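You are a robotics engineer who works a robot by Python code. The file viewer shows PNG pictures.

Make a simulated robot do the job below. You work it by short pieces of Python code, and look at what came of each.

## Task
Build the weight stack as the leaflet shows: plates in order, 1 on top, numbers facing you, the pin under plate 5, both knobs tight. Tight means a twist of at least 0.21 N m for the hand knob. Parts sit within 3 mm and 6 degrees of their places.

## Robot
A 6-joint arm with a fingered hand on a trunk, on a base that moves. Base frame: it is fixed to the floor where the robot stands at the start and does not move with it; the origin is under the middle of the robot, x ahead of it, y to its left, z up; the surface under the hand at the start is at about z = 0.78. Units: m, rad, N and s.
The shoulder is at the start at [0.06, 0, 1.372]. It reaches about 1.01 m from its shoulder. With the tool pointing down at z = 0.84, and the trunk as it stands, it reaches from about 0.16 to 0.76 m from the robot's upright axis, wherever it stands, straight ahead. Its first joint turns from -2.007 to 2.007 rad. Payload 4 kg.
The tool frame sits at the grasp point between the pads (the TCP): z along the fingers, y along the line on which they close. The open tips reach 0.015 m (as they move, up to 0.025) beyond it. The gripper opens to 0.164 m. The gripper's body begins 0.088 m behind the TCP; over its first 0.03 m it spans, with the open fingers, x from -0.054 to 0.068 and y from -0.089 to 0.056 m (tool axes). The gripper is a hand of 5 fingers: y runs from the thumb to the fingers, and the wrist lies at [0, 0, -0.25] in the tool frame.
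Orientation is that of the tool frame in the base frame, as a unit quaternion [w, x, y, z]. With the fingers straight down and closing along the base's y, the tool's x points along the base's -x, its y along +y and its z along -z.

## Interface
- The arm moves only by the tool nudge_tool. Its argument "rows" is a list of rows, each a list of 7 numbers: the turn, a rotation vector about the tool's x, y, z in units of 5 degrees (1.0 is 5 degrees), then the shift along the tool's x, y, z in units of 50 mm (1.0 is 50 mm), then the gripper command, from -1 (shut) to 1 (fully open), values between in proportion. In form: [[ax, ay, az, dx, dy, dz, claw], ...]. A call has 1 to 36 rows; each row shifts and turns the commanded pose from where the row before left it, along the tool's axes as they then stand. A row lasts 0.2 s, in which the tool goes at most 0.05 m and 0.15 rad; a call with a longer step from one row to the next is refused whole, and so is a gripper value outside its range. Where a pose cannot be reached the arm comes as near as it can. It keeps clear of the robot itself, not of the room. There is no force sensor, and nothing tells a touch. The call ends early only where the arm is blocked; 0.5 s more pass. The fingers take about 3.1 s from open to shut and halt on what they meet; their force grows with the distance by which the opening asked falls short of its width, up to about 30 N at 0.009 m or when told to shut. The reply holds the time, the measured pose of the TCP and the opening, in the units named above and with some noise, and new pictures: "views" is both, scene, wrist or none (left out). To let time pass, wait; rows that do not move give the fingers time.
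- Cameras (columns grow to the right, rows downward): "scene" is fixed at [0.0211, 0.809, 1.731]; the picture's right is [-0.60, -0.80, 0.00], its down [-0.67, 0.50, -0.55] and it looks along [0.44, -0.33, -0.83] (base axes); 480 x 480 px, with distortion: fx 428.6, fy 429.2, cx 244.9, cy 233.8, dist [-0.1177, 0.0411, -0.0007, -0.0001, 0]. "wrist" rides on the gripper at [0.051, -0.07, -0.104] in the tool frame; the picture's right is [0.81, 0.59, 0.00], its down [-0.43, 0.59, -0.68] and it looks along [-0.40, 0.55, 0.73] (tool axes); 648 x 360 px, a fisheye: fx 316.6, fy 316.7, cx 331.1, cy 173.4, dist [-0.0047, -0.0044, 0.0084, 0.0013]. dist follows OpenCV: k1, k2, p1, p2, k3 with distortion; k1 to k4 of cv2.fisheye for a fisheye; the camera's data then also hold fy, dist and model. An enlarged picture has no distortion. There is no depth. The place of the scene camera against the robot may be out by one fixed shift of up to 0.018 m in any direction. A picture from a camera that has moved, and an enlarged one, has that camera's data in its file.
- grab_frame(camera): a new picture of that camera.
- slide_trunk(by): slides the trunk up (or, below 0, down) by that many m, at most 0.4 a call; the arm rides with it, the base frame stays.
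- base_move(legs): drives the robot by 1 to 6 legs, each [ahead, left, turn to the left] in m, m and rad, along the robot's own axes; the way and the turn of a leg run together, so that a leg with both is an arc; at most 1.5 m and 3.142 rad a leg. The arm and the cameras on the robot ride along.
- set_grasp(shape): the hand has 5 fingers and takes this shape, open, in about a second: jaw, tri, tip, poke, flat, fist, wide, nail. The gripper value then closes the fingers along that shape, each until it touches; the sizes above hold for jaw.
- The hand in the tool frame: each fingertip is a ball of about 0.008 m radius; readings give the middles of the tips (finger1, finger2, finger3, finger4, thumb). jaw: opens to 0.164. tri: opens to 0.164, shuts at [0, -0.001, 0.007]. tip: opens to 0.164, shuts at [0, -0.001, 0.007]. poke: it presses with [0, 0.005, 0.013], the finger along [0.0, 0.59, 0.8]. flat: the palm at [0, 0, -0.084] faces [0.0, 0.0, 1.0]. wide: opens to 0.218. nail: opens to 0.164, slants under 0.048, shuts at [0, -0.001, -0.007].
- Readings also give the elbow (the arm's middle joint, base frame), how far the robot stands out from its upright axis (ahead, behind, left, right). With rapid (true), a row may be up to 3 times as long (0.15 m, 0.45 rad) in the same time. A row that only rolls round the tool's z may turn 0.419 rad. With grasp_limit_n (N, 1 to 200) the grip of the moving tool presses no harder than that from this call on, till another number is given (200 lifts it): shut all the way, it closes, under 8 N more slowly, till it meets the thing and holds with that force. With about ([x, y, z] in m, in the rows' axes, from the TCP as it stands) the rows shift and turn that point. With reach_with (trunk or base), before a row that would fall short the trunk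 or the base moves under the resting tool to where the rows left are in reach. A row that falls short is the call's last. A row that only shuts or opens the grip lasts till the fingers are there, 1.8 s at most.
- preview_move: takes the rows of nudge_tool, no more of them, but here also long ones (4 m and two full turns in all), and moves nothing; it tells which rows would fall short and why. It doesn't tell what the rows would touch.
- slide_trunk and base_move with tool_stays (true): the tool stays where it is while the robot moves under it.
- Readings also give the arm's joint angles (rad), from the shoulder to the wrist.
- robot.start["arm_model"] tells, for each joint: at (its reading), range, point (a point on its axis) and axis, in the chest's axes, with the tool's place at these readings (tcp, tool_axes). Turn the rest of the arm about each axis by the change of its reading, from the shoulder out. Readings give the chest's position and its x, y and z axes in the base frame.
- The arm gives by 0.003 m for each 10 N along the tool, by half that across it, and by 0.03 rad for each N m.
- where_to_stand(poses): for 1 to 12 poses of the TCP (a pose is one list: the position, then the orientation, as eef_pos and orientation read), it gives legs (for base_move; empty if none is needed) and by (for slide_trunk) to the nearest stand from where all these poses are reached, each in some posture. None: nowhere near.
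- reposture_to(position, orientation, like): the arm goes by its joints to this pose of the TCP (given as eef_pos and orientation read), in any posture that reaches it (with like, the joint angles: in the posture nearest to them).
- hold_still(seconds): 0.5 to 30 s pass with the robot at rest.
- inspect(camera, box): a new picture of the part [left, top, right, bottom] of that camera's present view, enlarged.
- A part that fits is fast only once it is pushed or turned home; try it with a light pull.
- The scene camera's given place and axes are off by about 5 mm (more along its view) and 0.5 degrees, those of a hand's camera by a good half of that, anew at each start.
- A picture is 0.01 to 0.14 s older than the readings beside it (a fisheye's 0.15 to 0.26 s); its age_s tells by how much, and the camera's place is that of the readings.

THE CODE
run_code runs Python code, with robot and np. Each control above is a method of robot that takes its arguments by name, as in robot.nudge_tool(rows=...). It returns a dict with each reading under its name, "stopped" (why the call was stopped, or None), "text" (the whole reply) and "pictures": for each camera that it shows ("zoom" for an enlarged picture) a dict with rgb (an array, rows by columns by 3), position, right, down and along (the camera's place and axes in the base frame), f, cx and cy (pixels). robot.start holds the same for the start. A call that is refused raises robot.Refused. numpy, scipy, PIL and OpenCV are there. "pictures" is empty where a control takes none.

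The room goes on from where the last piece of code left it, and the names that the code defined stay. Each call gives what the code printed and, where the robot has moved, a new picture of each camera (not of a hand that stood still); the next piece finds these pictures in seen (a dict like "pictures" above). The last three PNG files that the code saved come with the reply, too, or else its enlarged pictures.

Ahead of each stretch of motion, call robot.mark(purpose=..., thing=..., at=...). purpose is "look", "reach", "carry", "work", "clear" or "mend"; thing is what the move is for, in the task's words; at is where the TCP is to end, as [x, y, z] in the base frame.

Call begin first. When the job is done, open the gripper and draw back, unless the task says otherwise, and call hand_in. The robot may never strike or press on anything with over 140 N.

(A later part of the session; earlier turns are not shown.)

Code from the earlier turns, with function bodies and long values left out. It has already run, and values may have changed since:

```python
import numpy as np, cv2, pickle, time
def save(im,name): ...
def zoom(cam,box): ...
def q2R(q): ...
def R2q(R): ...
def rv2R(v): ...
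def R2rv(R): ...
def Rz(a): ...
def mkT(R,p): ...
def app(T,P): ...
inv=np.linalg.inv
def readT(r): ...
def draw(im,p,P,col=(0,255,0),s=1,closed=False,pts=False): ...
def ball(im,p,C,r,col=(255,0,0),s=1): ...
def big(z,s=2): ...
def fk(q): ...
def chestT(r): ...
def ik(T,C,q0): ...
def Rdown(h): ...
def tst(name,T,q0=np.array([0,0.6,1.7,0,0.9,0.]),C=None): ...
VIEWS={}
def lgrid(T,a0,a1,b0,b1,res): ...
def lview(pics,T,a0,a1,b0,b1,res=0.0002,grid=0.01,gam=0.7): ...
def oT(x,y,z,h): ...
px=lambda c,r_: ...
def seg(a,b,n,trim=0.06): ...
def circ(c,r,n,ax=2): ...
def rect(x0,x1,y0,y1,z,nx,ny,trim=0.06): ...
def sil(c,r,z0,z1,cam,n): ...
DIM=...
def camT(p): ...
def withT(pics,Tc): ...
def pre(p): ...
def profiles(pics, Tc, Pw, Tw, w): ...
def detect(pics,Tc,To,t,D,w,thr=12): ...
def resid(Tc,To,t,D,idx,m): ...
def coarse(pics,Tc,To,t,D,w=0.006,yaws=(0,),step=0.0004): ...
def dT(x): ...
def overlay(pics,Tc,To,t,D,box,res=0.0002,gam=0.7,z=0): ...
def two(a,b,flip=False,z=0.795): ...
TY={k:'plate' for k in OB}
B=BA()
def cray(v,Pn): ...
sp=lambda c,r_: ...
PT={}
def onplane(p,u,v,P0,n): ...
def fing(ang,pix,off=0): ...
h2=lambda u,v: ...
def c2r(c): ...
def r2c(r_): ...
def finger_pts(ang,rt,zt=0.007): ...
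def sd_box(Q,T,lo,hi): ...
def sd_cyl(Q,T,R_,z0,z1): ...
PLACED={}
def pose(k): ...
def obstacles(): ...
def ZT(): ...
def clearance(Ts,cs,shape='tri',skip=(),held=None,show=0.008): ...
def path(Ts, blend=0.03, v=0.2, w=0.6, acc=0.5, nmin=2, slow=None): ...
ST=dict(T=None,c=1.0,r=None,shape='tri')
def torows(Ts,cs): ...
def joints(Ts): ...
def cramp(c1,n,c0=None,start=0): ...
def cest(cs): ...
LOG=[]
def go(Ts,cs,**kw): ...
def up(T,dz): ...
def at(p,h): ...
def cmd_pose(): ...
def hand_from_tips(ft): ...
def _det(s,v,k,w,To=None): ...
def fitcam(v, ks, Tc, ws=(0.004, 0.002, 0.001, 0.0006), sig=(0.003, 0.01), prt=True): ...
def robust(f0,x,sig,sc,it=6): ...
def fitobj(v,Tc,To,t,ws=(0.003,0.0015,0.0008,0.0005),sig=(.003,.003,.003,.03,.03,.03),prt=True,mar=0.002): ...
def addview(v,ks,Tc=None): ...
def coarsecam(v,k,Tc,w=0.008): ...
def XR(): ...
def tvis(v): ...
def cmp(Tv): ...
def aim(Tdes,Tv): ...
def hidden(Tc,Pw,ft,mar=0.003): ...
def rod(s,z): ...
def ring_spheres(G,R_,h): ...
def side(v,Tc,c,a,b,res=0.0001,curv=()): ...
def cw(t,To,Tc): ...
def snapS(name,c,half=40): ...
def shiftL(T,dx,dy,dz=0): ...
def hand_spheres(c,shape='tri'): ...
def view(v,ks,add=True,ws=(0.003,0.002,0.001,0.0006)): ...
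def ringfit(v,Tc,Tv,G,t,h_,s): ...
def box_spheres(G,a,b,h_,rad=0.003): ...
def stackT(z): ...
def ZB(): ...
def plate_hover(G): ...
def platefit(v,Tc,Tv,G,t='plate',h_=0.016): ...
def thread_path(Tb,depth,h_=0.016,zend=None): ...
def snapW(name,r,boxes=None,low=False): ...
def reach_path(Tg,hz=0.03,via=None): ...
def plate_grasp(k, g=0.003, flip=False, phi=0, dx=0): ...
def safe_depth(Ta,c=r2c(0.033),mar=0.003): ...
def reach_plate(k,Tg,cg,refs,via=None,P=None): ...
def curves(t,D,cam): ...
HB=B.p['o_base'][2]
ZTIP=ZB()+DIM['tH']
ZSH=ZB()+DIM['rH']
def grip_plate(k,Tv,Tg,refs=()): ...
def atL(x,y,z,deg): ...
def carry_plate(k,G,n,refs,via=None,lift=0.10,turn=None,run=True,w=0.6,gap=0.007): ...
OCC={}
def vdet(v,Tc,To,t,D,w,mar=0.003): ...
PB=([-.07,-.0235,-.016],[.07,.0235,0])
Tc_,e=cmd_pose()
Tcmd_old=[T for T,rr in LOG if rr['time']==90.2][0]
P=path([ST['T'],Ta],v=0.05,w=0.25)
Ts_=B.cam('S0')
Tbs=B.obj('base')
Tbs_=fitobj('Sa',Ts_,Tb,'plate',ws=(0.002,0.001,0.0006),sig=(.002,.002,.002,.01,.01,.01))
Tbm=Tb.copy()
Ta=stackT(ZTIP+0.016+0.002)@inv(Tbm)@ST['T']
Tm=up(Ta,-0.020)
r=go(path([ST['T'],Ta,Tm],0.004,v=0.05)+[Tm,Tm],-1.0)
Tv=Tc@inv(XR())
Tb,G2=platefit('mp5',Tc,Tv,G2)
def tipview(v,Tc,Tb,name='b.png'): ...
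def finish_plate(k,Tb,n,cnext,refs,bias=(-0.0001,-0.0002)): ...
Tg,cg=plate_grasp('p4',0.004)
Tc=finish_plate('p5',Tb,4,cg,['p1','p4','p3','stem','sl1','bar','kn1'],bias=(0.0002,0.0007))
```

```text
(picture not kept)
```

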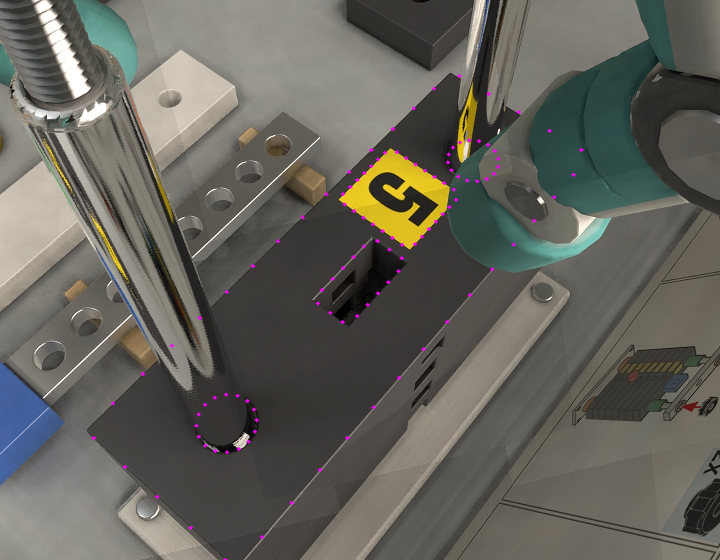

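```python
B.pri['v_rp5']=(np.zeros(6),np.array([.0007]*3+[.002]*3))
for k in('p1','p4','p3','stem','sl1','bar','rodtop'): B.obs['rp5',k]=vdet('rp5',Tc,B.obj(k),TY[k],B.D(),0.0006)
b0=B.obj('base').copy()
def rebase(b0):
    global HB,ZTIP,ZSH
    M=B.obj('base')@inv(b0)
    for k in PLACED: PLACED[k]=M@PLACED[k]
    PT['pin']=app(M,PT['pin']);HB=B.p['o_base'][2];ZTIP=ZB()+DIM['tH'];ZSH=ZB()+DIM['rH'];print('frame moved',(inv(b0)@B.obj('base'))[:3,3]*1000)
B.solve(0.001,3);B.solve();rebase(b0);B.rep('X');B.rep('v_rp5');B.rep('v_hp5');B.rep('z_p')
for v in VIEWS:
    if 'v_'+v in B.p and any(vv==v for vv,k in B.obs):
        t=VIEWS[v]['r']['time'];c=[T for T,rr in LOG if abs(rr['time']-t)<0.01]
        if c: Tv_=tvis(v);print(v,(B.obj('base')[:3,:3].T@(Tv_-c[0])[:3,3]*1000).round(1))
Tg,cg=plate_grasp('p4',0.004);Tpre=up(Tg,0.03)
T1=ST['T'].copy();T1[2,3]=ZTIP+0.04
P=path([ST['T'],T1,atL(-0.05,-0.09,ZTIP+0.035,125),atL(-0.11,-0.19,0.98,65),atL(-0.138,-0.232,0.88,12),Tpre],0.05,w=0.7)
clearance(P,[cg]*len(P),show=0.015);joints(P)
for s_ in('tri','held'): clearance([Tg],[cg],s_,skip=('table','p4'),show=0.012)
```

```text
frame moved [-0.2561 -0.6177  0.0462]
X [ 0.0014 -0.0025 -0.0056  0.003   0.0006 -0.0018] +- [0.0003 0.0008 0.0009 0.0005 0.0009 0.001 ]
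v_rp5 [-0.0004 -0.0006 -0.0013  0.0011  0.001   0.0005] +- [0.0004 0.0004 0.0003 0.0008 0.0006 0.0006]
v_hp5 [ 0.0002 -0.0002  0.0005 -0.0001  0.0024 -0.0009] +- [0.0004 0.0005 0.0003 0.001  0.0008 0.0009]
v_hp5b [0. 0. 0. 0. 0. 0.] +- [0.0007 0.0007 0.0007 0.002  0.002  0.002 ]
v_hp5c [0. 0. 0. 0. 0. 0.] +- [0.0007 0.0007 0.0007 0.002  0.002  0.002 ]
z_plate [0.7958] +- [0.0011]
v3 [ 0.5  1.3 -0.5]
g1 [0.4 0.3 1.2]
i1 [-0.   0.3  1.9]
v4 [0.3 0.6 0.5]
h2 [-0.6  1.6  0.4]
v5 [ 1.3  1.5 -0.3]
h8 [-0.1  1.5 -0.6]
r8 [ 0.7 -0.2 -0.3]
v7 [ 0.5 -0.7  4.6]
rp7 [ 0.7  0.8 -0.1]
vp6 [ 1.7 -0.6  0.4]
rp6 [ 0.2 -0.3  0.9]
vp5 [ 0.8 -0.7 -0.2]
hp5 [ 0.6  1.8 -0.5]
rp5 [ 0.8  2.3 -0.8]
clear: tipL/f4 13.9@0 (27 rows)
q min [-0.72  0.37  1.6  -0.    0.42 -2.96] max [-0.23  0.69  2.06  0.14  0.99  0.7 ] end [-0.72  0.69  2.04 -0.    0.42  0.7 ] err 0.0000 step 0.17
clear: all over 12 mm (1 rows)
clear: all over 12 mm (1 rows)
at 101 s; pictures: none, as the robot has not moved
```

```python
def view(v,ks,add=True,ws=(0.003,0.002,0.001,0.0006)):
    B.addview(v);B.pri['v_'+v]=(np.zeros(6),np.array([.0007]*3+[.002]*3))
    Tc=fitcam(v,ks,B.cam(v),ws=ws,sig=(0.003,0.003))
    if add:
        b0=B.obj('base').copy();addview(v,[k for k in ks if k not in PLACED],Tc);B.solve(it=3);Tc=B.cam(v);rebase(b0)
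    Tv=Tc@inv(XR());cmp(Tv);return Tc,Tv
Tv=reach_plate('p4',Tg,cg,['p4','p3','bar','kn1','stem'],P=P)
Tg,cg=plate_grasp('p4',0.004,dx=-0.0005)
G=grip_plate('p4',Tv,Tg,['p3','bar','kn1'])
OCC['hp4']=[(stackT(ZTIP+0.023),)+PB,(PLACED['p5'],[-.07,-.0235,-.064],[.07,.0235,0])]
Tb,G2=carry_plate('p4',G,5,['p1','p2','base','stem','bar','sl1','rods'])
```

```text
clear: all over 10 mm (27 rows)
t 106.9 pos [0.2923, 0.592, 0.8279] off(tool) mm [-0.3 -0.6 -1.3] mrad [ 0. -3.  1.] w 0.0635 stopped None
cam fit vp4 [-0.8 -0.  -0.6  2.1  0.2  0.5] n 141 med 0.08
frame moved [0.0404 0.0447 0.0236]
seen-cmd (tool) mm [-0.3 -0.9 -1.5] mrad [ 1.9 -0.4  1.2] | read-cmd [-0.3 -0.6 -1.3] [ 0. -3.  1.]
t 108.0 pos [0.2937, 0.5924, 0.7977] off(tool) mm [-1.2  0.2 -1.1] mrad [ 2. -1. -2.] w 0.0635 stopped None
t 110.2 pos [0.2943, 0.5939, 0.7954] off(tool) mm [0.  1.3 1.2] mrad [ 0. -3. -2.] w 0.0501 stopped None
[[0.0948, -0.0312, 0.0036], [0.0144, 0.0241, 0.0049], [-0.0138, 0.0241, 0.006], [-0.1004, -0.0322, 0.0001], [0.0003, -0.0341, 0.0053]]
cam fit gp4 [-0.  -1.2  0.2  0.3  0.  -0. ] n 11 med 0.00
seen-cmd (tool) mm [-0.8  0.9  0.5] mrad [ 0.8 -1.4 -0.4] | read-cmd [0.  1.3 1.2] [ 0. -3. -2.]
obj fit plate [ 0.2  0.1 -0.2 -1.2 -0.  -3.3] +- [0.1 0.2 0.3 6.6 3.7 2.8] n 89 med 0.08
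G [ 0.0001 -0.0045  0.0005] [0.4 1.3 3.7]
clear: table/held 5.3@0 (16 rows)
t 114.2 pos [0.5648, 0.5396, 1.0318] off(tool) mm [1.4 1.1 0.2] mrad [-0.  4. -1.] w 0.0491 stopped None
[[0.0948, -0.0312, 0.0036], [0.0153, 0.0232, 0.0063], [-0.0149, 0.0223, 0.006], [-0.1004, -0.0322, 0.0001], [-0.0005, -0.0357, 0.0057]] [-0.269, 0.595, 0.0, 1.497, 0.003, 1.047, 0.26]
cam fit hp4 [ 0.  -0.1 -1.3 -0.5  0.2  0.5] n 383 med 0.10
seen-cmd (tool) mm [ 1.3  1.7 -1.5] mrad [ 0.4  2.9 -3.3] | read-cmd [1.4 1.1 0.2] [-0.  4. -1.]
obj fit plate [ 0.3  0.4 -1.  11.6  9.  -4.9] +- [0.1 0.2 0.3 7.1 3.7 2.5] n 94 med 0.07
G [-0.0001 -0.0055  0.0015] rel: holes L,R at bottom [array([-1.36,  1.74,  8.15]), array([-1.37,  1.59,  7.  ])] rot mrad [11.2 11.9 -1.6]
at 114 s; pictures: scene, wrist, b.png, a.png
```

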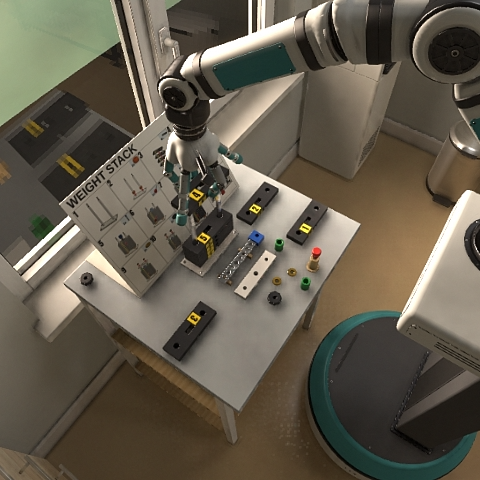

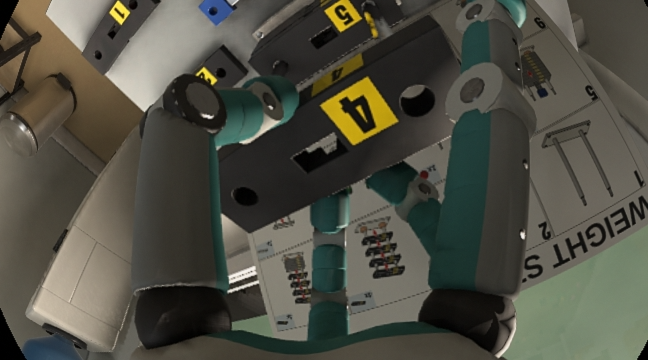

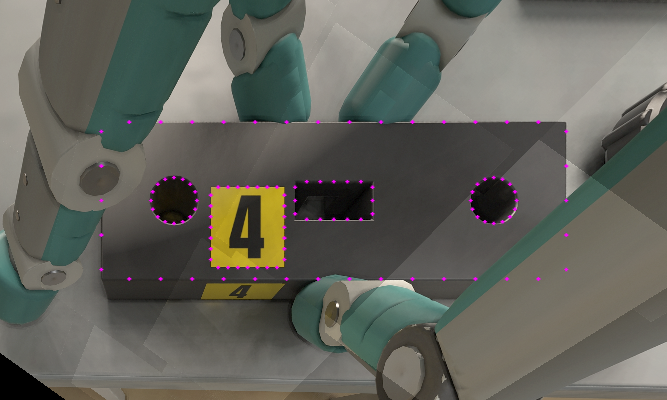

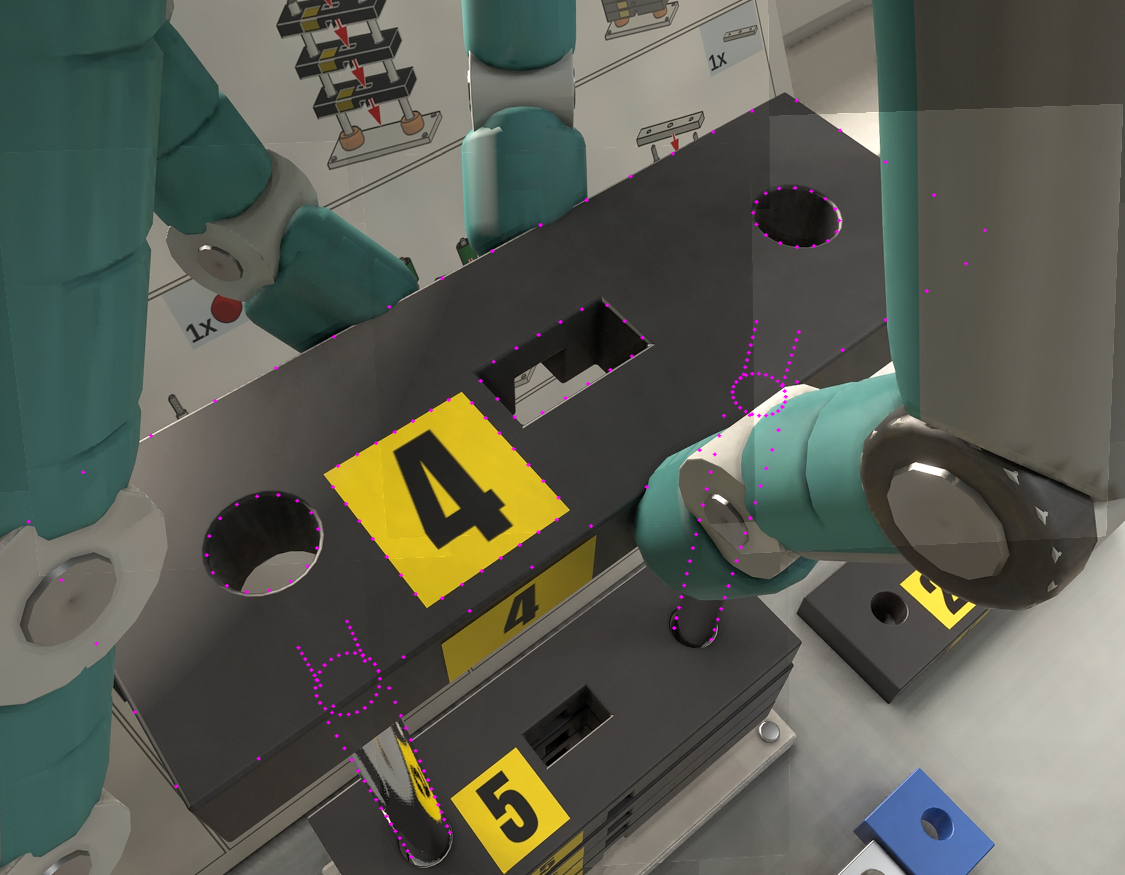

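```python
Tg,cg=plate_grasp('p3',0.004)
Tc=finish_plate('p4',Tb,5,cg,['p1','p2','stem','sl1','bar'],bias=(0,0))
Tpre=up(Tg,0.03);T1=ST['T'].copy();T1[2,3]=ZTIP+0.04
P=path([ST['T'],T1,atL(-0.08,-0.04,ZTIP+0.04,55),atL(-0.185,-0.09,1.0,115),atL(-0.205,-0.099,0.885,168),Tpre],0.05,w=0.7)
clearance(P,[cg]*len(P),show=0.015);joints(P)
for s_ in('tri','held'): clearance([Tg],[cg],s_,skip=('table','p3'),show=0.015)
```

```text
depth 0.06699999999999999 left to slide 0.05637609999313842
q min [-0.27  0.61  1.5  -0.01  0.9   0.28] max [-0.27  0.73  1.53 -0.01  1.05  0.28] end [-0.27  0.73  1.53 -0.01  0.9   0.28] err 0.0000 step 0.03
t 116.2 pos [0.5642, 0.537, 0.942] off(tool) mm [ 0.3  1.1 -0.6] mrad [-1. -4.  0.] w 0.0495 stopped None
t 117.7 pos [0.5628, 0.537, 0.9412] off(tool) mm [ 0.7 -0.2  0.2] mrad [-1. -4.  0.] w 0.0645 stopped None
cam fit rp4 [ 0.8  0.1 -0.3  0.5  0.8 -0.2] n 392 med 0.12
seen-cmd (tool) mm [ 0.2  0.8 -0.2] mrad [ 1.7 -1.7 -2.1] | read-cmd [ 0.7 -0.2  0.2] [-1. -4.  0.]
obj fit plate [-0.5  0.   0.6 -0.3  0.5 -6. ] +- [0.1 0.2 0.3 2.9 2.8 2.4] n 81 med 0.05
rests at [-0.47  0.03 98.55] [-0.3  0.5 -6. ] expected z 98
clear: tipL/f1 10.4@0, tipR/f4 11.5@0 (27 rows)
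q min [-0.66  0.54  1.48 -0.01  0.71 -2.48] max [-0.27  0.94  1.56 -0.    1.09  0.28] end [-0.66  0.94  1.5  -0.    0.71 -2.48] err 0.0000 step 0.14
clear: all over 15 mm (1 rows)
clear: all over 15 mm (1 rows)
at 118 s; pictures: scene, wrist, a.png, b.png
```

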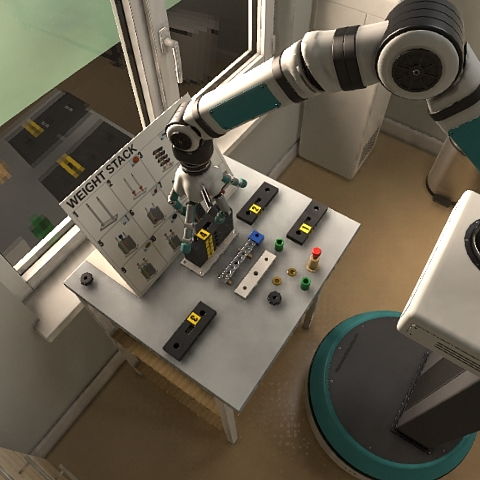

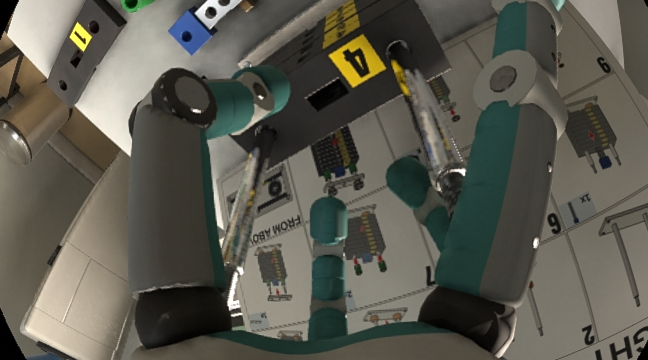

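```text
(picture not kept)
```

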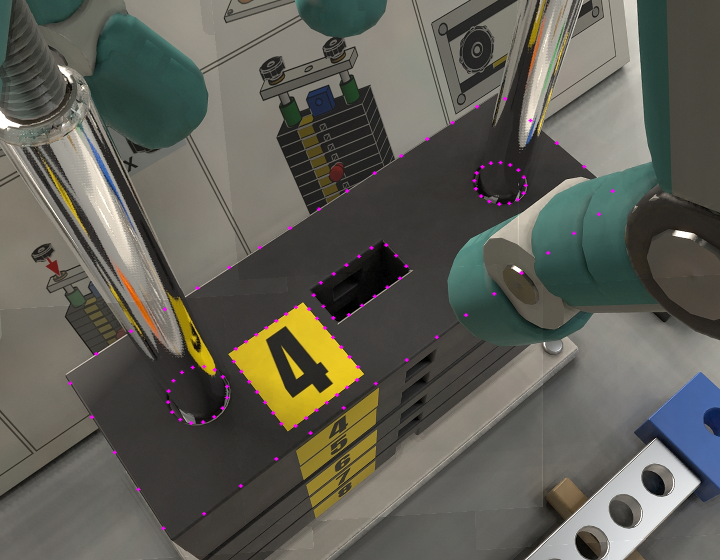

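```python
Tv=reach_plate('p3',Tg,cg,['p3','bar','kn1','stem'],P=P)
Tg,cg=plate_grasp('p3',0.004,dx=-0.0003)
G=grip_plate('p3',Tv,Tg,['bar','kn1'])
turn=[up(ST['T'],0.04),atL(-0.205,-0.10,0.92,140),atL(-0.18,-0.09,1.0,95),atL(-0.13,-0.065,ZTIP+0.045,60),atL(-0.045,-0.02,ZTIP+0.042,17)]
carry_plate('p3',G,6,[],turn=turn,run=False,w=0.7)
```

```text
clear: all over 10 mm (27 rows)
t 123.8 pos [0.3996, 0.7018, 0.829] off(tool) mm [-2.3 -2.3 -2.4] mrad [ 2. -1.  2.] w 0.0646 stopped None
cam fit vp3 [ 0.8 -1.  -0.7 -0.  -0.4 -0.5] n 105 med 0.04
frame moved [-0.1449 -0.0703 -0.1039]
seen-cmd (tool) mm [-0.7 -3.3 -2.6] mrad [ 4.1 -1.   1.7] | read-cmd [-2.3 -2.3 -2.4] [ 2. -1.  2.]
t 124.8 pos [0.3964, 0.6985, 0.7985] off(tool) mm [-0.8 -0.4 -2. ] mrad [1. 2. 2.] w 0.0646 stopped None
t 126.3 pos [0.3983, 0.6976, 0.7964] off(tool) mm [ 0.7 -1.9  0.1] mrad [1. 2. 2.] w 0.0512 stopped None
[[0.1028, -0.033, -0.0021], [0.0161, 0.0267, 0.0055], [-0.016, 0.0262, 0.0056], [-0.1043, -0.0329, -0.0037], [0.0002, -0.0314, 0.0055]]
cam fit gp3 [0. 0. 0. 0. 0. 0.] n 0 med nan
seen-cmd (tool) mm [ 1.6 -3.2 -1.3] mrad [0.3 0.  3.1] | read-cmd [ 0.7 -1.9  0.1] [1. 2. 2.]
obj fit plate [-0.1  0.1 -0.3  2.6 -0.1  0.5] +- [0.1 0.2 0.2 5.7 3.2 2.6] n 92 med 0.05
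G [-0.0008 -0.0022  0.0023] [-2.9 -0.2 -3.5]
clear: table/held 3.9@0, tipL/held 7.0@27, tipR/held 7.0@27, table/f2 7.2@0, table/f3 7.2@0, table/th 7.2@0, table/f1 8.7@0, table/f4 8.7@0 (28 rows)
clear: table/f2 7.2@0, table/f3 7.2@0, table/th 7.2@0 (28 rows)
q min [-0.66  0.53  1.49 -0.    0.67 -2.48] max [-0.27  0.98  1.56  0.    1.08  0.28] end [-0.27  0.59  1.5   0.    1.05  0.28] err 0.0000 step 0.14
at 126 s; pictures: scene, wrist, a.png, b.png
```

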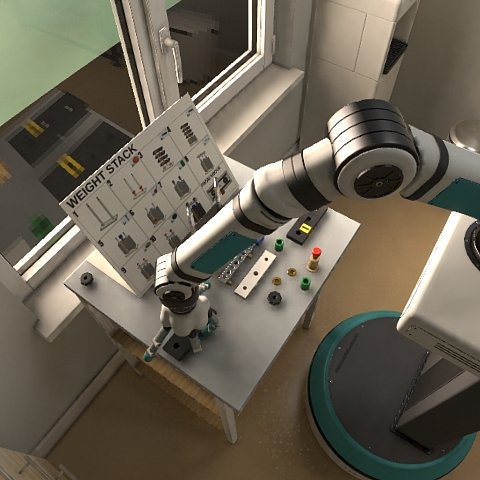

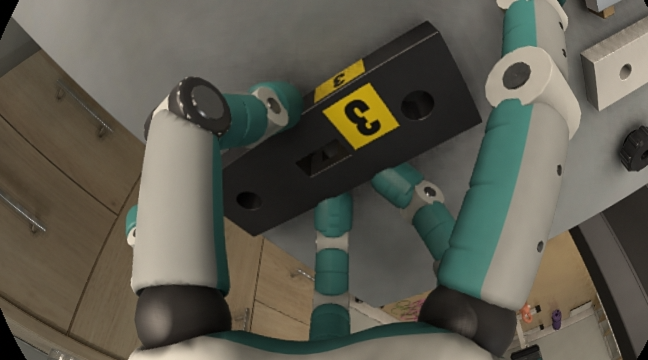

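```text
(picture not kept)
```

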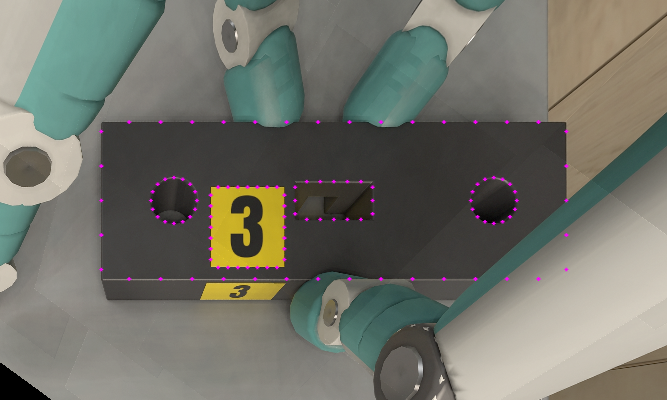

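```python
Tl=up(ST['T'],-0.0032)
r=go([ST['T'],up(ST['T'],-0.0016),Tl],-1.0,grasp_limit_n=2);print(r['fingertips'])
r=go([Tl],-1.0,grasp_limit_n=200);print(r['fingertips'])
V=snapW('gp3b',r);B.addview('gp3b');Tc=B.cam('gp3b');Tv=Tc@inv(XR());cmp(Tv)
Tb=fitobj('gp3b',Tc,B.obj('p3'),'plate');G=inv(Tv)@Tb;print('G',G[:3,3],(1000*R2rv(G[:3,:3]@np.diag([-1,1,-1]))).round(1))
save(overlay(V['pics'],Tc,Tb,'plate',B.D(),(-.1,.1,-.06,.06),0.0002),'a.png')
```

```text
t 127.4 pos [0.3964, 0.6989, 0.797] off(tool) mm [-1.1 -0.5 -3.7] mrad [ 2. -1.  2.] w 0.0513 stopped None
[[0.0925, -0.0308, 0.0023], [0.0188, 0.0271, 0.0058], [-0.0176, 0.027, 0.006], [-0.0934, -0.0295, 0.003], [-0.0002, -0.0334, 0.0054]]
t 128.1 pos [0.3972, 0.6978, 0.795] off(tool) mm [ 0.2 -0.9 -1.7] mrad [3. 0. 2.] w 0.052 stopped None
[[0.0949, -0.0307, 0.0019], [0.0172, 0.0254, 0.005], [-0.0167, 0.0261, 0.0064], [-0.0961, -0.0314, 0.0022], [0.0002, -0.0322, 0.0052]]
seen-cmd (tool) mm [ 0.8 -2.5 -3.9] mrad [ 1.7 -0.8  2.3] | read-cmd [ 0.2 -0.9 -1.7] [3. 0. 2.]
obj fit plate [-1.1  0.5  1.   2.9 -0.3  1.9] +- [0.1 0.2 0.2 6.  3.5 2.7] n 90 med 0.06
G [-0.0005 -0.0027  0.0005] [-4.6  0.5 -4.1]
at 128 s; pictures: scene, wrist, a.png
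```

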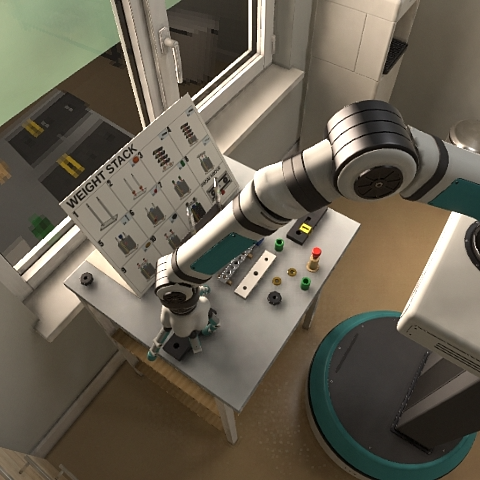

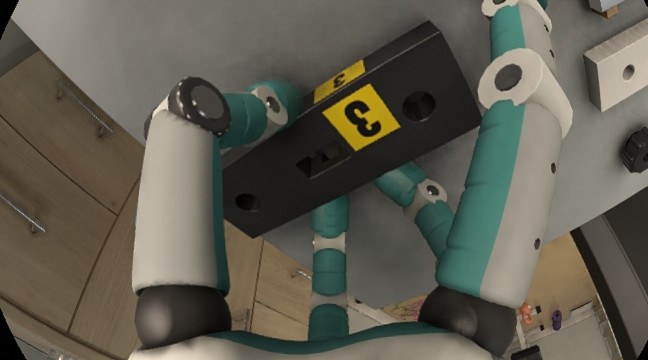

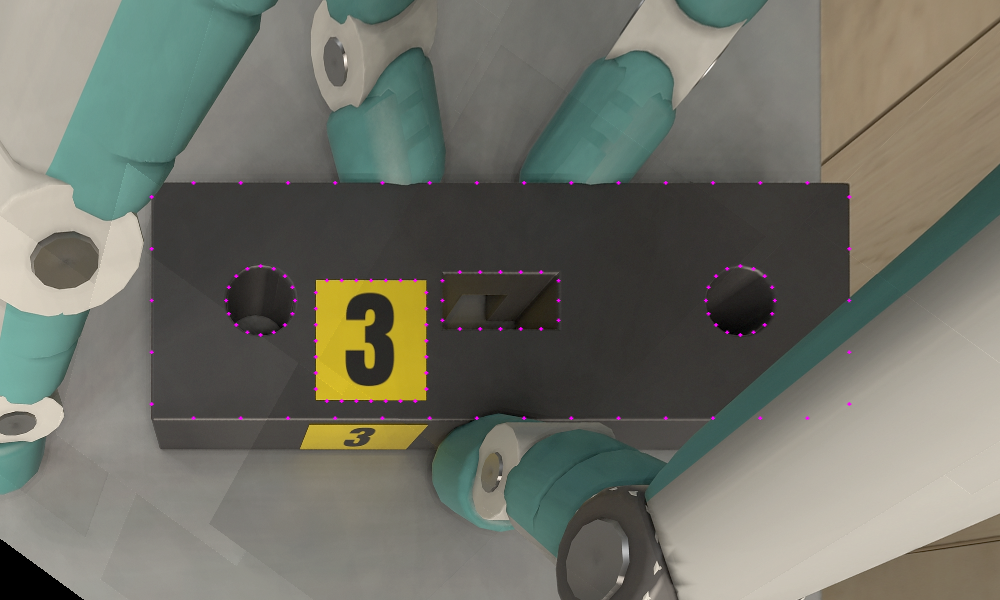

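```python
OCC['hp3']=[(stackT(ZTIP+0.023),)+PB,(PLACED['p4'],[-.07,-.0235,-.08],[.07,.0235,0])]
turn[0]=up(ST['T'],0.043)
Tb,G2=carry_plate('p3',G,6,['p1','p2','base','stem','bar','sl1','rods'],turn=turn,w=0.7,gap=0.008)
```

```text
clear: table/held 2.5@0, table/f2 4.1@0, table/f3 4.1@0, table/th 4.1@0, table/f1 5.6@0, table/f4 5.6@0 (28 rows)
t 134.3 pos [0.563, 0.5372, 1.0341] off(tool) mm [-1.   0.4 -1.3] mrad [ 3. -3.  1.] w 0.0509 stopped None
[[0.0891, -0.0289, 0.0048], [0.0166, 0.0251, 0.0053], [-0.0182, 0.0247, 0.0065], [-0.0898, -0.0284, 0.0052], [-0.0004, -0.0329, 0.0065]] [-0.269, 0.59, 0.0, 1.501, 0.0, 1.056, 0.276]
cam fit hp3 [ 0.3  0.1 -1.3  0.  -0.6  0.1] n 392 med 0.10
seen-cmd (tool) mm [-0.5  0.6 -1.3] mrad [ 4.5 -1.7  2.7] | read-cmd [-1.   0.4 -1.3] [ 3. -3.  1.]
obj fit plate [ 0.1  0.8 -1.3  8.   2.5 -0.6] +- [0.1 0.2 0.3 6.7 3.5 2.6] n 93 med 0.08
G [-0.0008 -0.0033  0.0018] rel: holes L,R at bottom [array([0.81, 1.91, 8.09]), array([ 0.79, -0.09,  8.02])] rot mrad [  3.5   0.7 -20.8]
at 134 s; pictures: scene, wrist, a.png
```

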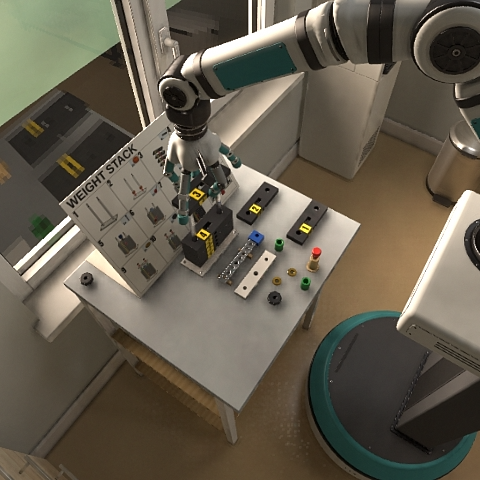

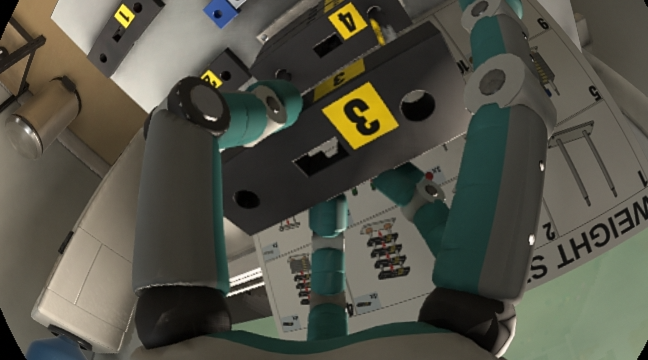

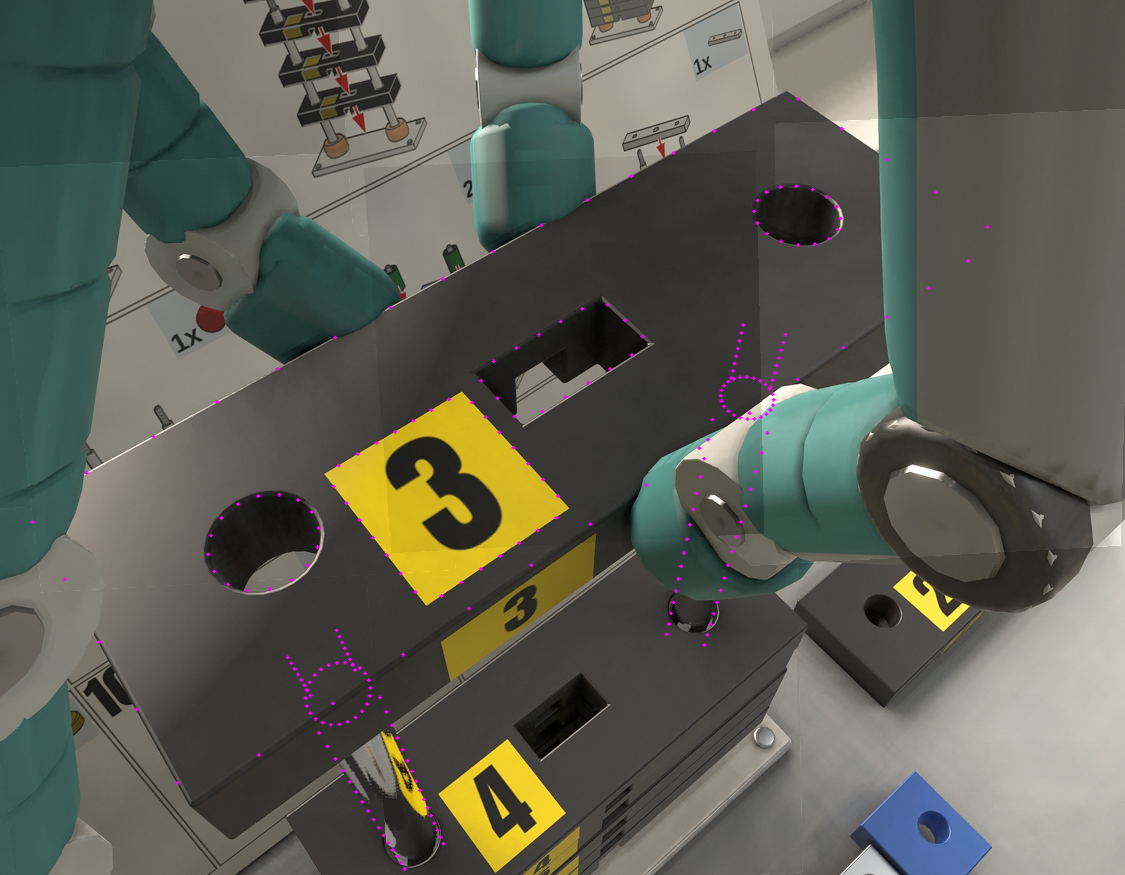

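```python
Tg,cg=plate_grasp('p2',0.004)
Tc=finish_plate('p3',Tb,6,cg,['p1','p2','stem','sl1','bar'],bias=(0,0))
for phi in(0,-1.5,1.5):
    T,c=plate_grasp('p2',0.004,phi=np.radians(phi));print(phi)
    for s_ in('tri','held'): clearance([T],[c],s_,skip=('table','p2'),show=0.015)
P,Tpre=reach_path(Tg,via=(0.15,-0.02));clearance(P,[cg]*len(P),show=0.015);joints(P)
```

```text
depth 0.06799999999999999 left to slide 0.03889311376015836
q min [-0.27  0.6   1.51 -0.    0.88  0.26] max [-0.27  0.73  1.54 -0.    1.04  0.26] end [-0.27  0.73  1.54 -0.    0.88  0.26] err 0.0000 step 0.03
t 136.3 pos [0.5612, 0.5388, 0.94] off(tool) mm [0.3 0.1 0.3] mrad [-0. -2.  4.] w 0.0509 stopped None
t 137.8 pos [0.5628, 0.5383, 0.9399] off(tool) mm [-0.7  1.4  0.4] mrad [-0. -2.  4.] w 0.0611 stopped None
cam fit rp3 [-0.5  0.   0.7  0.5  1.3 -0.2] n 394 med 0.13
seen-cmd (tool) mm [-0.8  1.4 -0.8] mrad [ 2.3 -1.9  5.1] | read-cmd [-0.7  1.4  0.4] [-0. -2.  4.]
obj fit plate [-0.4 -0.1  0.4 -0.3  0.1  1.8] +- [0.1 0.1 0.3 2.8 2.5 2. ] n 88 med 0.05
rests at [ -0.42  -0.08 114.41] [-0.3  0.1  1.8] expected z 114
0
clear: head/f1 5.8@0, stem/f1 12.7@0 (1 rows)
clear: head/f1 12.6@0 (1 rows)
-1.5
clear: head/f1 3.3@0, stem/f1 10.7@0 (1 rows)
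clear: head/f1 10.8@0 (1 rows)
1.5
clear: head/f1 9.0@0 (1 rows)
clear: base/f1 14.0@0 (1 rows)
clear: tipR/f4 9.9@0, tipL/f1 12.0@0 (14 rows)
q min [-0.27  0.48  1.51 -0.    0.61 -0.05] max [ 0.05  0.85  1.72 -0.    1.07  0.26] end [ 0.05  0.85  1.68 -0.    0.61 -0.05] err 0.0000 step 0.08
at 138 s; pictures: scene, wrist, a.png, b.png
```

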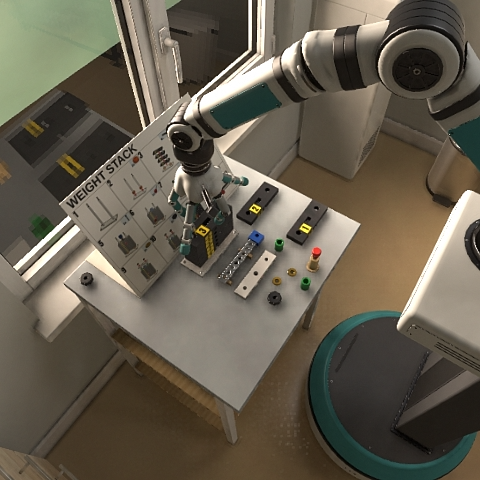

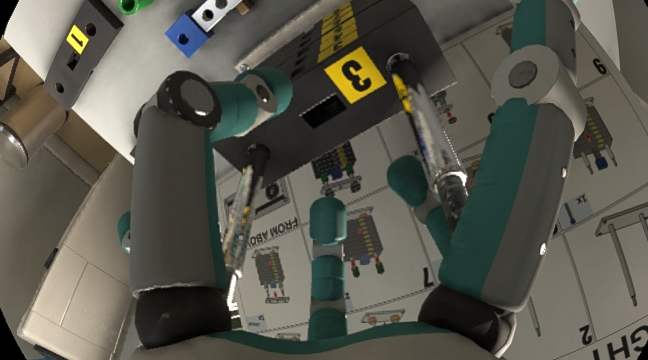

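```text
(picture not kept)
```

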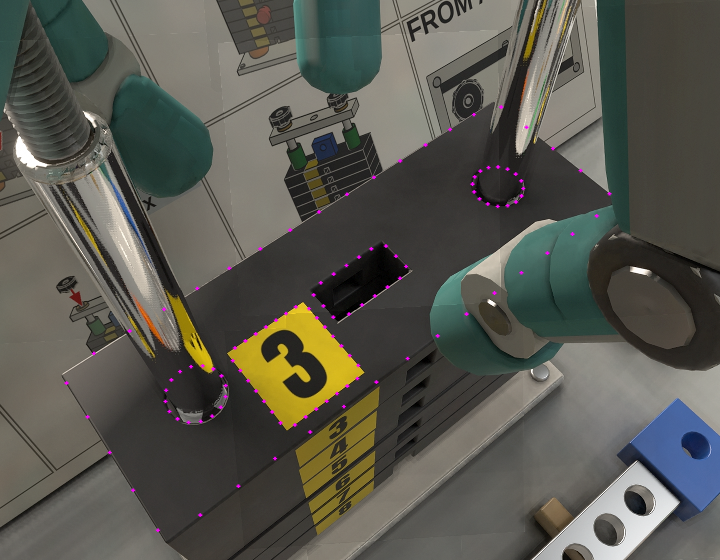

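```python
def grip_plate(k,Tv,Tg,refs=()):
    Tgc=Tg.copy();Tgc[:3,3]=0.6*aim(Tg,Tv)[:3,3]+0.4*Tg[:3,3];Tgc[2,3]=np.clip(Tgc[2,3],Tg[2,3]-0.0015,Tg[2,3])-0.0003
    r=go(path([ST['T'],up(Tgc,0.019),Tgc],0.006,v=0.08),ST['c'])
    r=go([ST['T']],-1.0);print(r['fingertips'])
    V=snapW('g'+k,r);Tc,Tv=view('g'+k,list(refs),add=False)
    To=coarse(V['pics'],Tc,B.obj(k),'plate',B.D(),0.003,np.radians(np.arange(-3,3.1,1)))
    Tb=fitobj('g'+k,Tc,To,'plate');G=inv(Tv)@Tb;print('G',G[:3,3],(1000*R2rv(G[:3,:3]@np.diag([-1,1,-1]))).round(1))
    save(overlay(V['pics'],Tc,Tb,'plate',B.D(),(-.1,.1,-.06,.06),0.0003),'b.png')
    assert 0.045<r['gripper_width']<0.06 and -0.004<G[2,3]<0.002
    return G
Tg,cg=plate_grasp('p2',0.004,phi=np.radians(0.7))
Tv=reach_plate('p2',Tg,cg,['p2','stem','base'],via=(0.15,-0.025))
Tg,cg=plate_grasp('p2',0.004,phi=np.radians(0.7),dx=-0.0003)
G=grip_plate('p2',Tv,Tg,['stem','base'])
OCC['hp2']=[(stackT(ZTIP+0.023),)+PB,(PLACED['p3'],[-.07,-.0235,-.096],[.07,.0235,0])]
carry_plate('p2',G,7,[],run=False,lift=0.17,via=(0.13,-0.02))
```

```text
clear: tipR/f4 9.9@0 (14 rows)
t 141.1 pos [0.603, 0.3521, 0.8298] off(tool) mm [-1.1  0.5 -3.3] mrad [4. 2. 3.] w 0.0611 stopped None
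cam fit vp2 [ 0.3 -0.8  0.4 -0.   1.2 -0.3] n 104 med 0.10
frame moved [ 0.0163 -0.011   0.0105]
seen-cmd (tool) mm [-0.7  1.1 -1.7] mrad [4.3 2.  6.8] | read-cmd [-1.1  0.5 -3.3] [4. 2. 3.]
t 142.1 pos [0.602, 0.3531, 0.7968] off(tool) mm [-0.6  0.5 -1.6] mrad [4. 2. 3.] w 0.0611 stopped None
t 143.4 pos [0.6018, 0.3532, 0.7968] off(tool) mm [-0.4  0.4 -1.6] mrad [1. 2. 3.] w 0.0508 stopped None
[[0.1096, -0.0355, -0.0087], [0.0167, 0.024, 0.0058], [-0.0172, 0.0254, 0.0059], [-0.1083, -0.0352, -0.0061], [-0.0002, -0.0339, 0.006]]
cam fit gp2 [ 0.3  0.6  0.4 -0.1  0.   0. ] n 2 med 0.00
seen-cmd (tool) mm [ 0.3  1.4 -2. ] mrad [3.3 1.4 6.6] | read-cmd [-0.4  0.4 -1.6] [1. 2. 3.]
obj fit plate [ 0.2  0.4 -0.6 -3.3  0.5  0.8] +- [0.1 0.1 0.2 6.1 3.2 2.4] n 94 med 0.06
G [-0.0008 -0.0044  0.002 ] [  0.   -1.  -19.6]
Traceback (most recent call last):
  File "code69", line 15, in <module>
    G=grip_plate('p2',Tv,Tg,['stem','base'])
  File "code69", line 10, in grip_plate
    assert 0.045<r['gripper_width']<0.06 and -0.004<G[2,3]<0.002
           ^^^^^^^^^^^^^^^^^^^^^^^^^^^^^^^^^^^^^^^^^^^^^^^^^^^^^
AssertionError
at 143 s; pictures: scene, wrist, a.png, b.png
```

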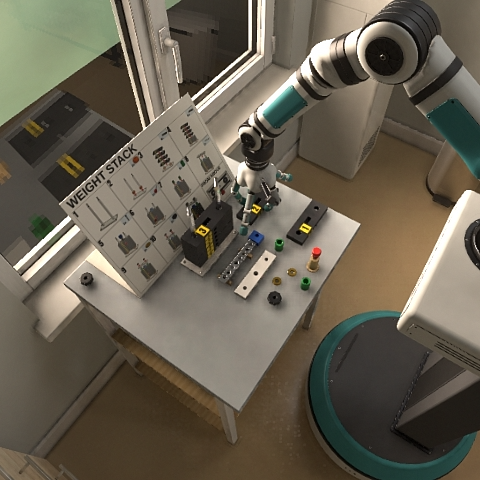

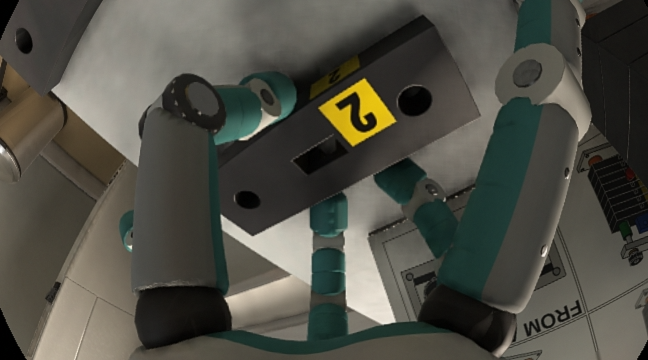

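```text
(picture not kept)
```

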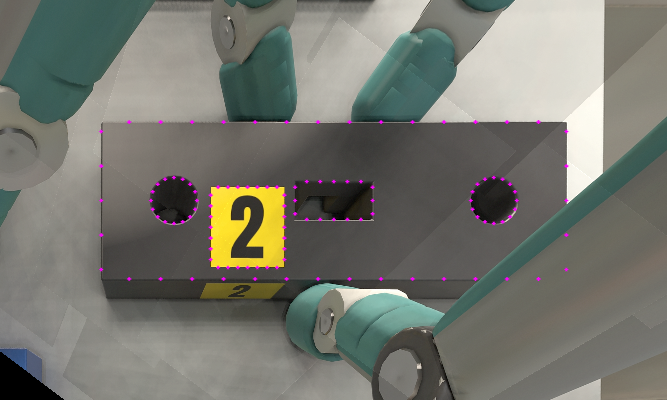

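```python
Tc=B.cam('gp2');Tv=Tc@inv(XR());G=inv(Tv)@fitobj('gp2',Tc,B.obj('p2'),'plate')
OCC['hp2']=[(stackT(ZTIP+0.023),)+PB,(PLACED['p3'],[-.07,-.0235,-.096],[.07,.0235,0])]
Tm=stackT(ZTIP+0.016+0.024)@inv(G)
turn=[up(ST['T'],0.16),shiftL(Tm,0.14,-0.02,0)]
carry_plate('p2',G,7,[],run=False,turn=turn)
```

```text
obj fit plate [-0.6 -0.5 -0.7 -3.3  0.5  0.8] +- [0.1 0.1 0.2 6.1 3.2 2.4] n 94 med 0.06
clear: table/held 2.7@0, table/f2 5.8@0, table/f3 5.8@0, table/th 5.8@0, tipL/held 7.0@14, tipR/held 7.0@14, table/f1 7.3@0, table/f4 7.3@0 (15 rows)
clear: table/f2 5.8@0, table/f3 5.8@0, table/th 5.8@0, head/f1 8.1@0 (15 rows)
q min [-0.27  0.48  1.49 -0.    0.58 -0.03] max [ 0.05  0.91  1.72 -0.    1.07  0.3 ] end [-0.27  0.6   1.49 -0.    1.05  0.3 ] err 0.0000 step 0.08
at 143 s; pictures: none, as the robot has not moved
```

```python
Tb,G2=carry_plate('p2',G,7,['p1','p3','base','stem','bar','sl1','rods'],turn=turn)
```

```text
clear: table/held 2.7@0, table/f2 5.8@0, table/f3 5.8@0, table/th 5.8@0 (15 rows)
t 147.9 pos [0.5651, 0.5399, 1.0349] off(tool) mm [ 0.7  1.5 -1.5] mrad [-0.  2.  3.] w 0.0492 stopped None
[[0.0929, -0.0311, 0.0044], [0.0149, 0.0225, 0.0062], [-0.0146, 0.0226, 0.006], [-0.0889, -0.0289, 0.0048], [-0.0009, -0.035, 0.0059]] [-0.269, 0.588, 0.0, 1.504, 0.002, 1.045, 0.291]
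cam fit hp2 [ 0.1  1.7 -0.5 -2.4  0.6  0.5] n 441 med 0.09
seen-cmd (tool) mm [-0.   0.6 -1.5] mrad [-1.1 -0.2  2.8] | read-cmd [ 0.7  1.5 -1.5] [-0.  2.  3.]
obj fit plate [-0.   0.1 -0.3 16.7 19.5  5.7] +- [0.1 0.2 0.3 6.6 3.4 2.4] n 97 med 0.09
G [-0.0014 -0.0057  0.0024] rel: holes L,R at bottom [array([0.32, 1.1 , 9.04]), array([ 0.3 , -0.28,  7.19])] rot mrad [ 18.   19.2 -14.6]
at 148 s; pictures: scene, wrist, a.png
```

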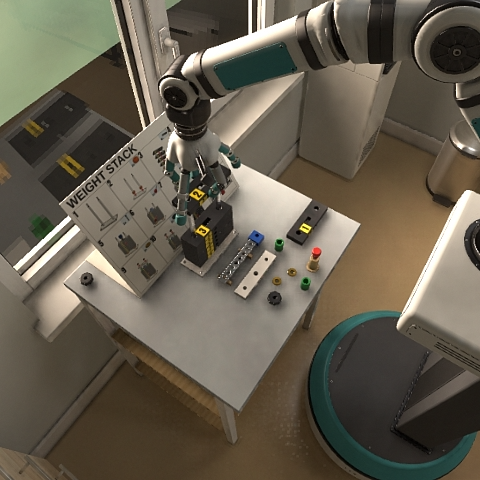

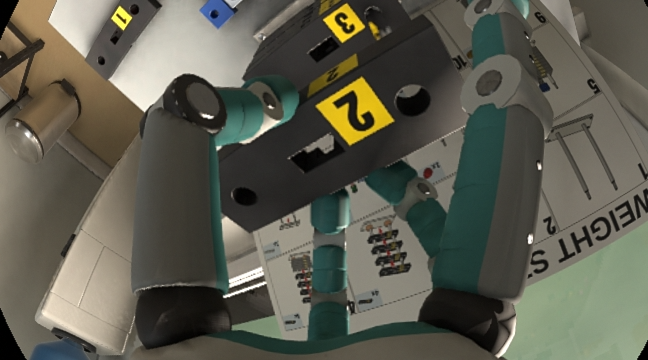

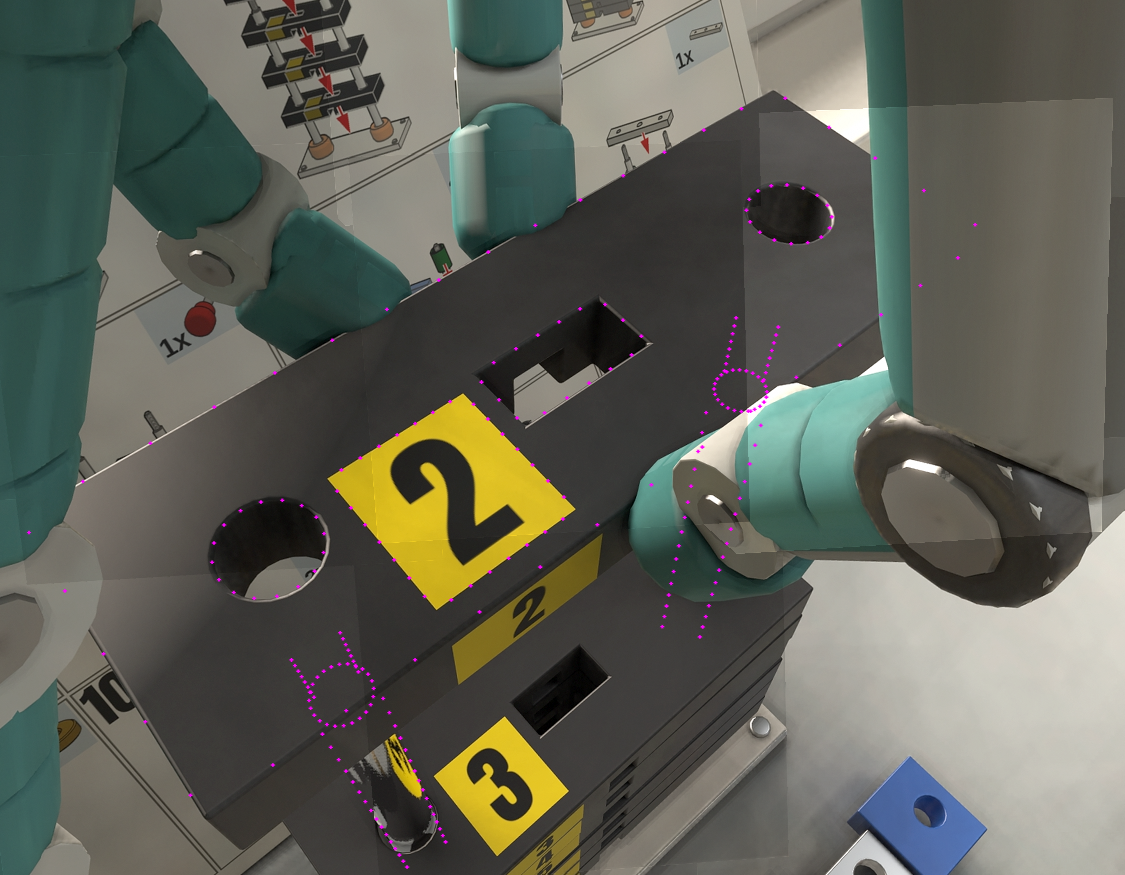

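```python
Tg,cg=plate_grasp('p1',0.004)
Tc=finish_plate('p2',Tb,7,cg,['p1','stem','sl1','bar'],bias=(0,0.0002))
for s_ in('tri','held'): clearance([Tg],[cg],s_,skip=('table','p1'),show=0.015)
Tv=reach_plate('p1',Tg,cg,['p1','stem','sl1'])
```

```text
depth 0.06299999999999999 left to slide 0.027471042765933706
q min [-0.28  0.62  1.47 -0.02  0.92  0.29] max [-0.28  0.74  1.51 -0.02  1.07  0.3 ] end [-0.28  0.74  1.51 -0.02  0.92  0.3 ] err 0.0000 step 0.03
t 149.9 pos [0.5631, 0.5403, 0.9442] off(tool) mm [ 1.  -0.3  1.1] mrad [ 5. -1.  1.] w 0.0496 stopped None
t 151.4 pos [0.5629, 0.539, 0.9439] off(tool) mm [-0.1 -0.9  1.5] mrad [ 7. -2.  1.] w 0.0634 stopped None
cam fit rp2 [ 0.1  0.2 -0.1  1.6  1.6 -0.1] n 397 med 0.12
seen-cmd (tool) mm [-0.   0.4  1. ] mrad [7.3 1.7 2.7] | read-cmd [-0.1 -0.9  1.5] [ 7. -2.  1.]
obj fit plate [-0.5  0.5  0.3 -0.3 -0.  -7.4] +- [0.1 0.1 0.2 2.8 2.5 1.9] n 94 med 0.06
rests at [ -0.47   0.53 130.3 ] [-0.3 -0.  -7.4] expected z 130
clear: all over 15 mm (1 rows)
clear: all over 15 mm (1 rows)
clear: all over 10 mm (15 rows)
t 155.6 pos [0.4721, 0.2878, 0.8264] off(tool) mm [1.  0.4 0.1] mrad [ 3. -2.  6.] w 0.0638 stopped None
cam fit vp1 [-1.4 -0.1 -0.1 -0.5 -0.2  1.3] n 102 med 0.09
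frame moved [-0.0219  0.0189  0.0121]
seen-cmd (tool) mm [ 0.8  0.3 -0.5] mrad [ 4.4 -2.1  5. ] | read-cmd [1.  0.4 0.1] [ 3. -2.  6.]
at 156 s; pictures: scene, wrist, b.png, a.png
```

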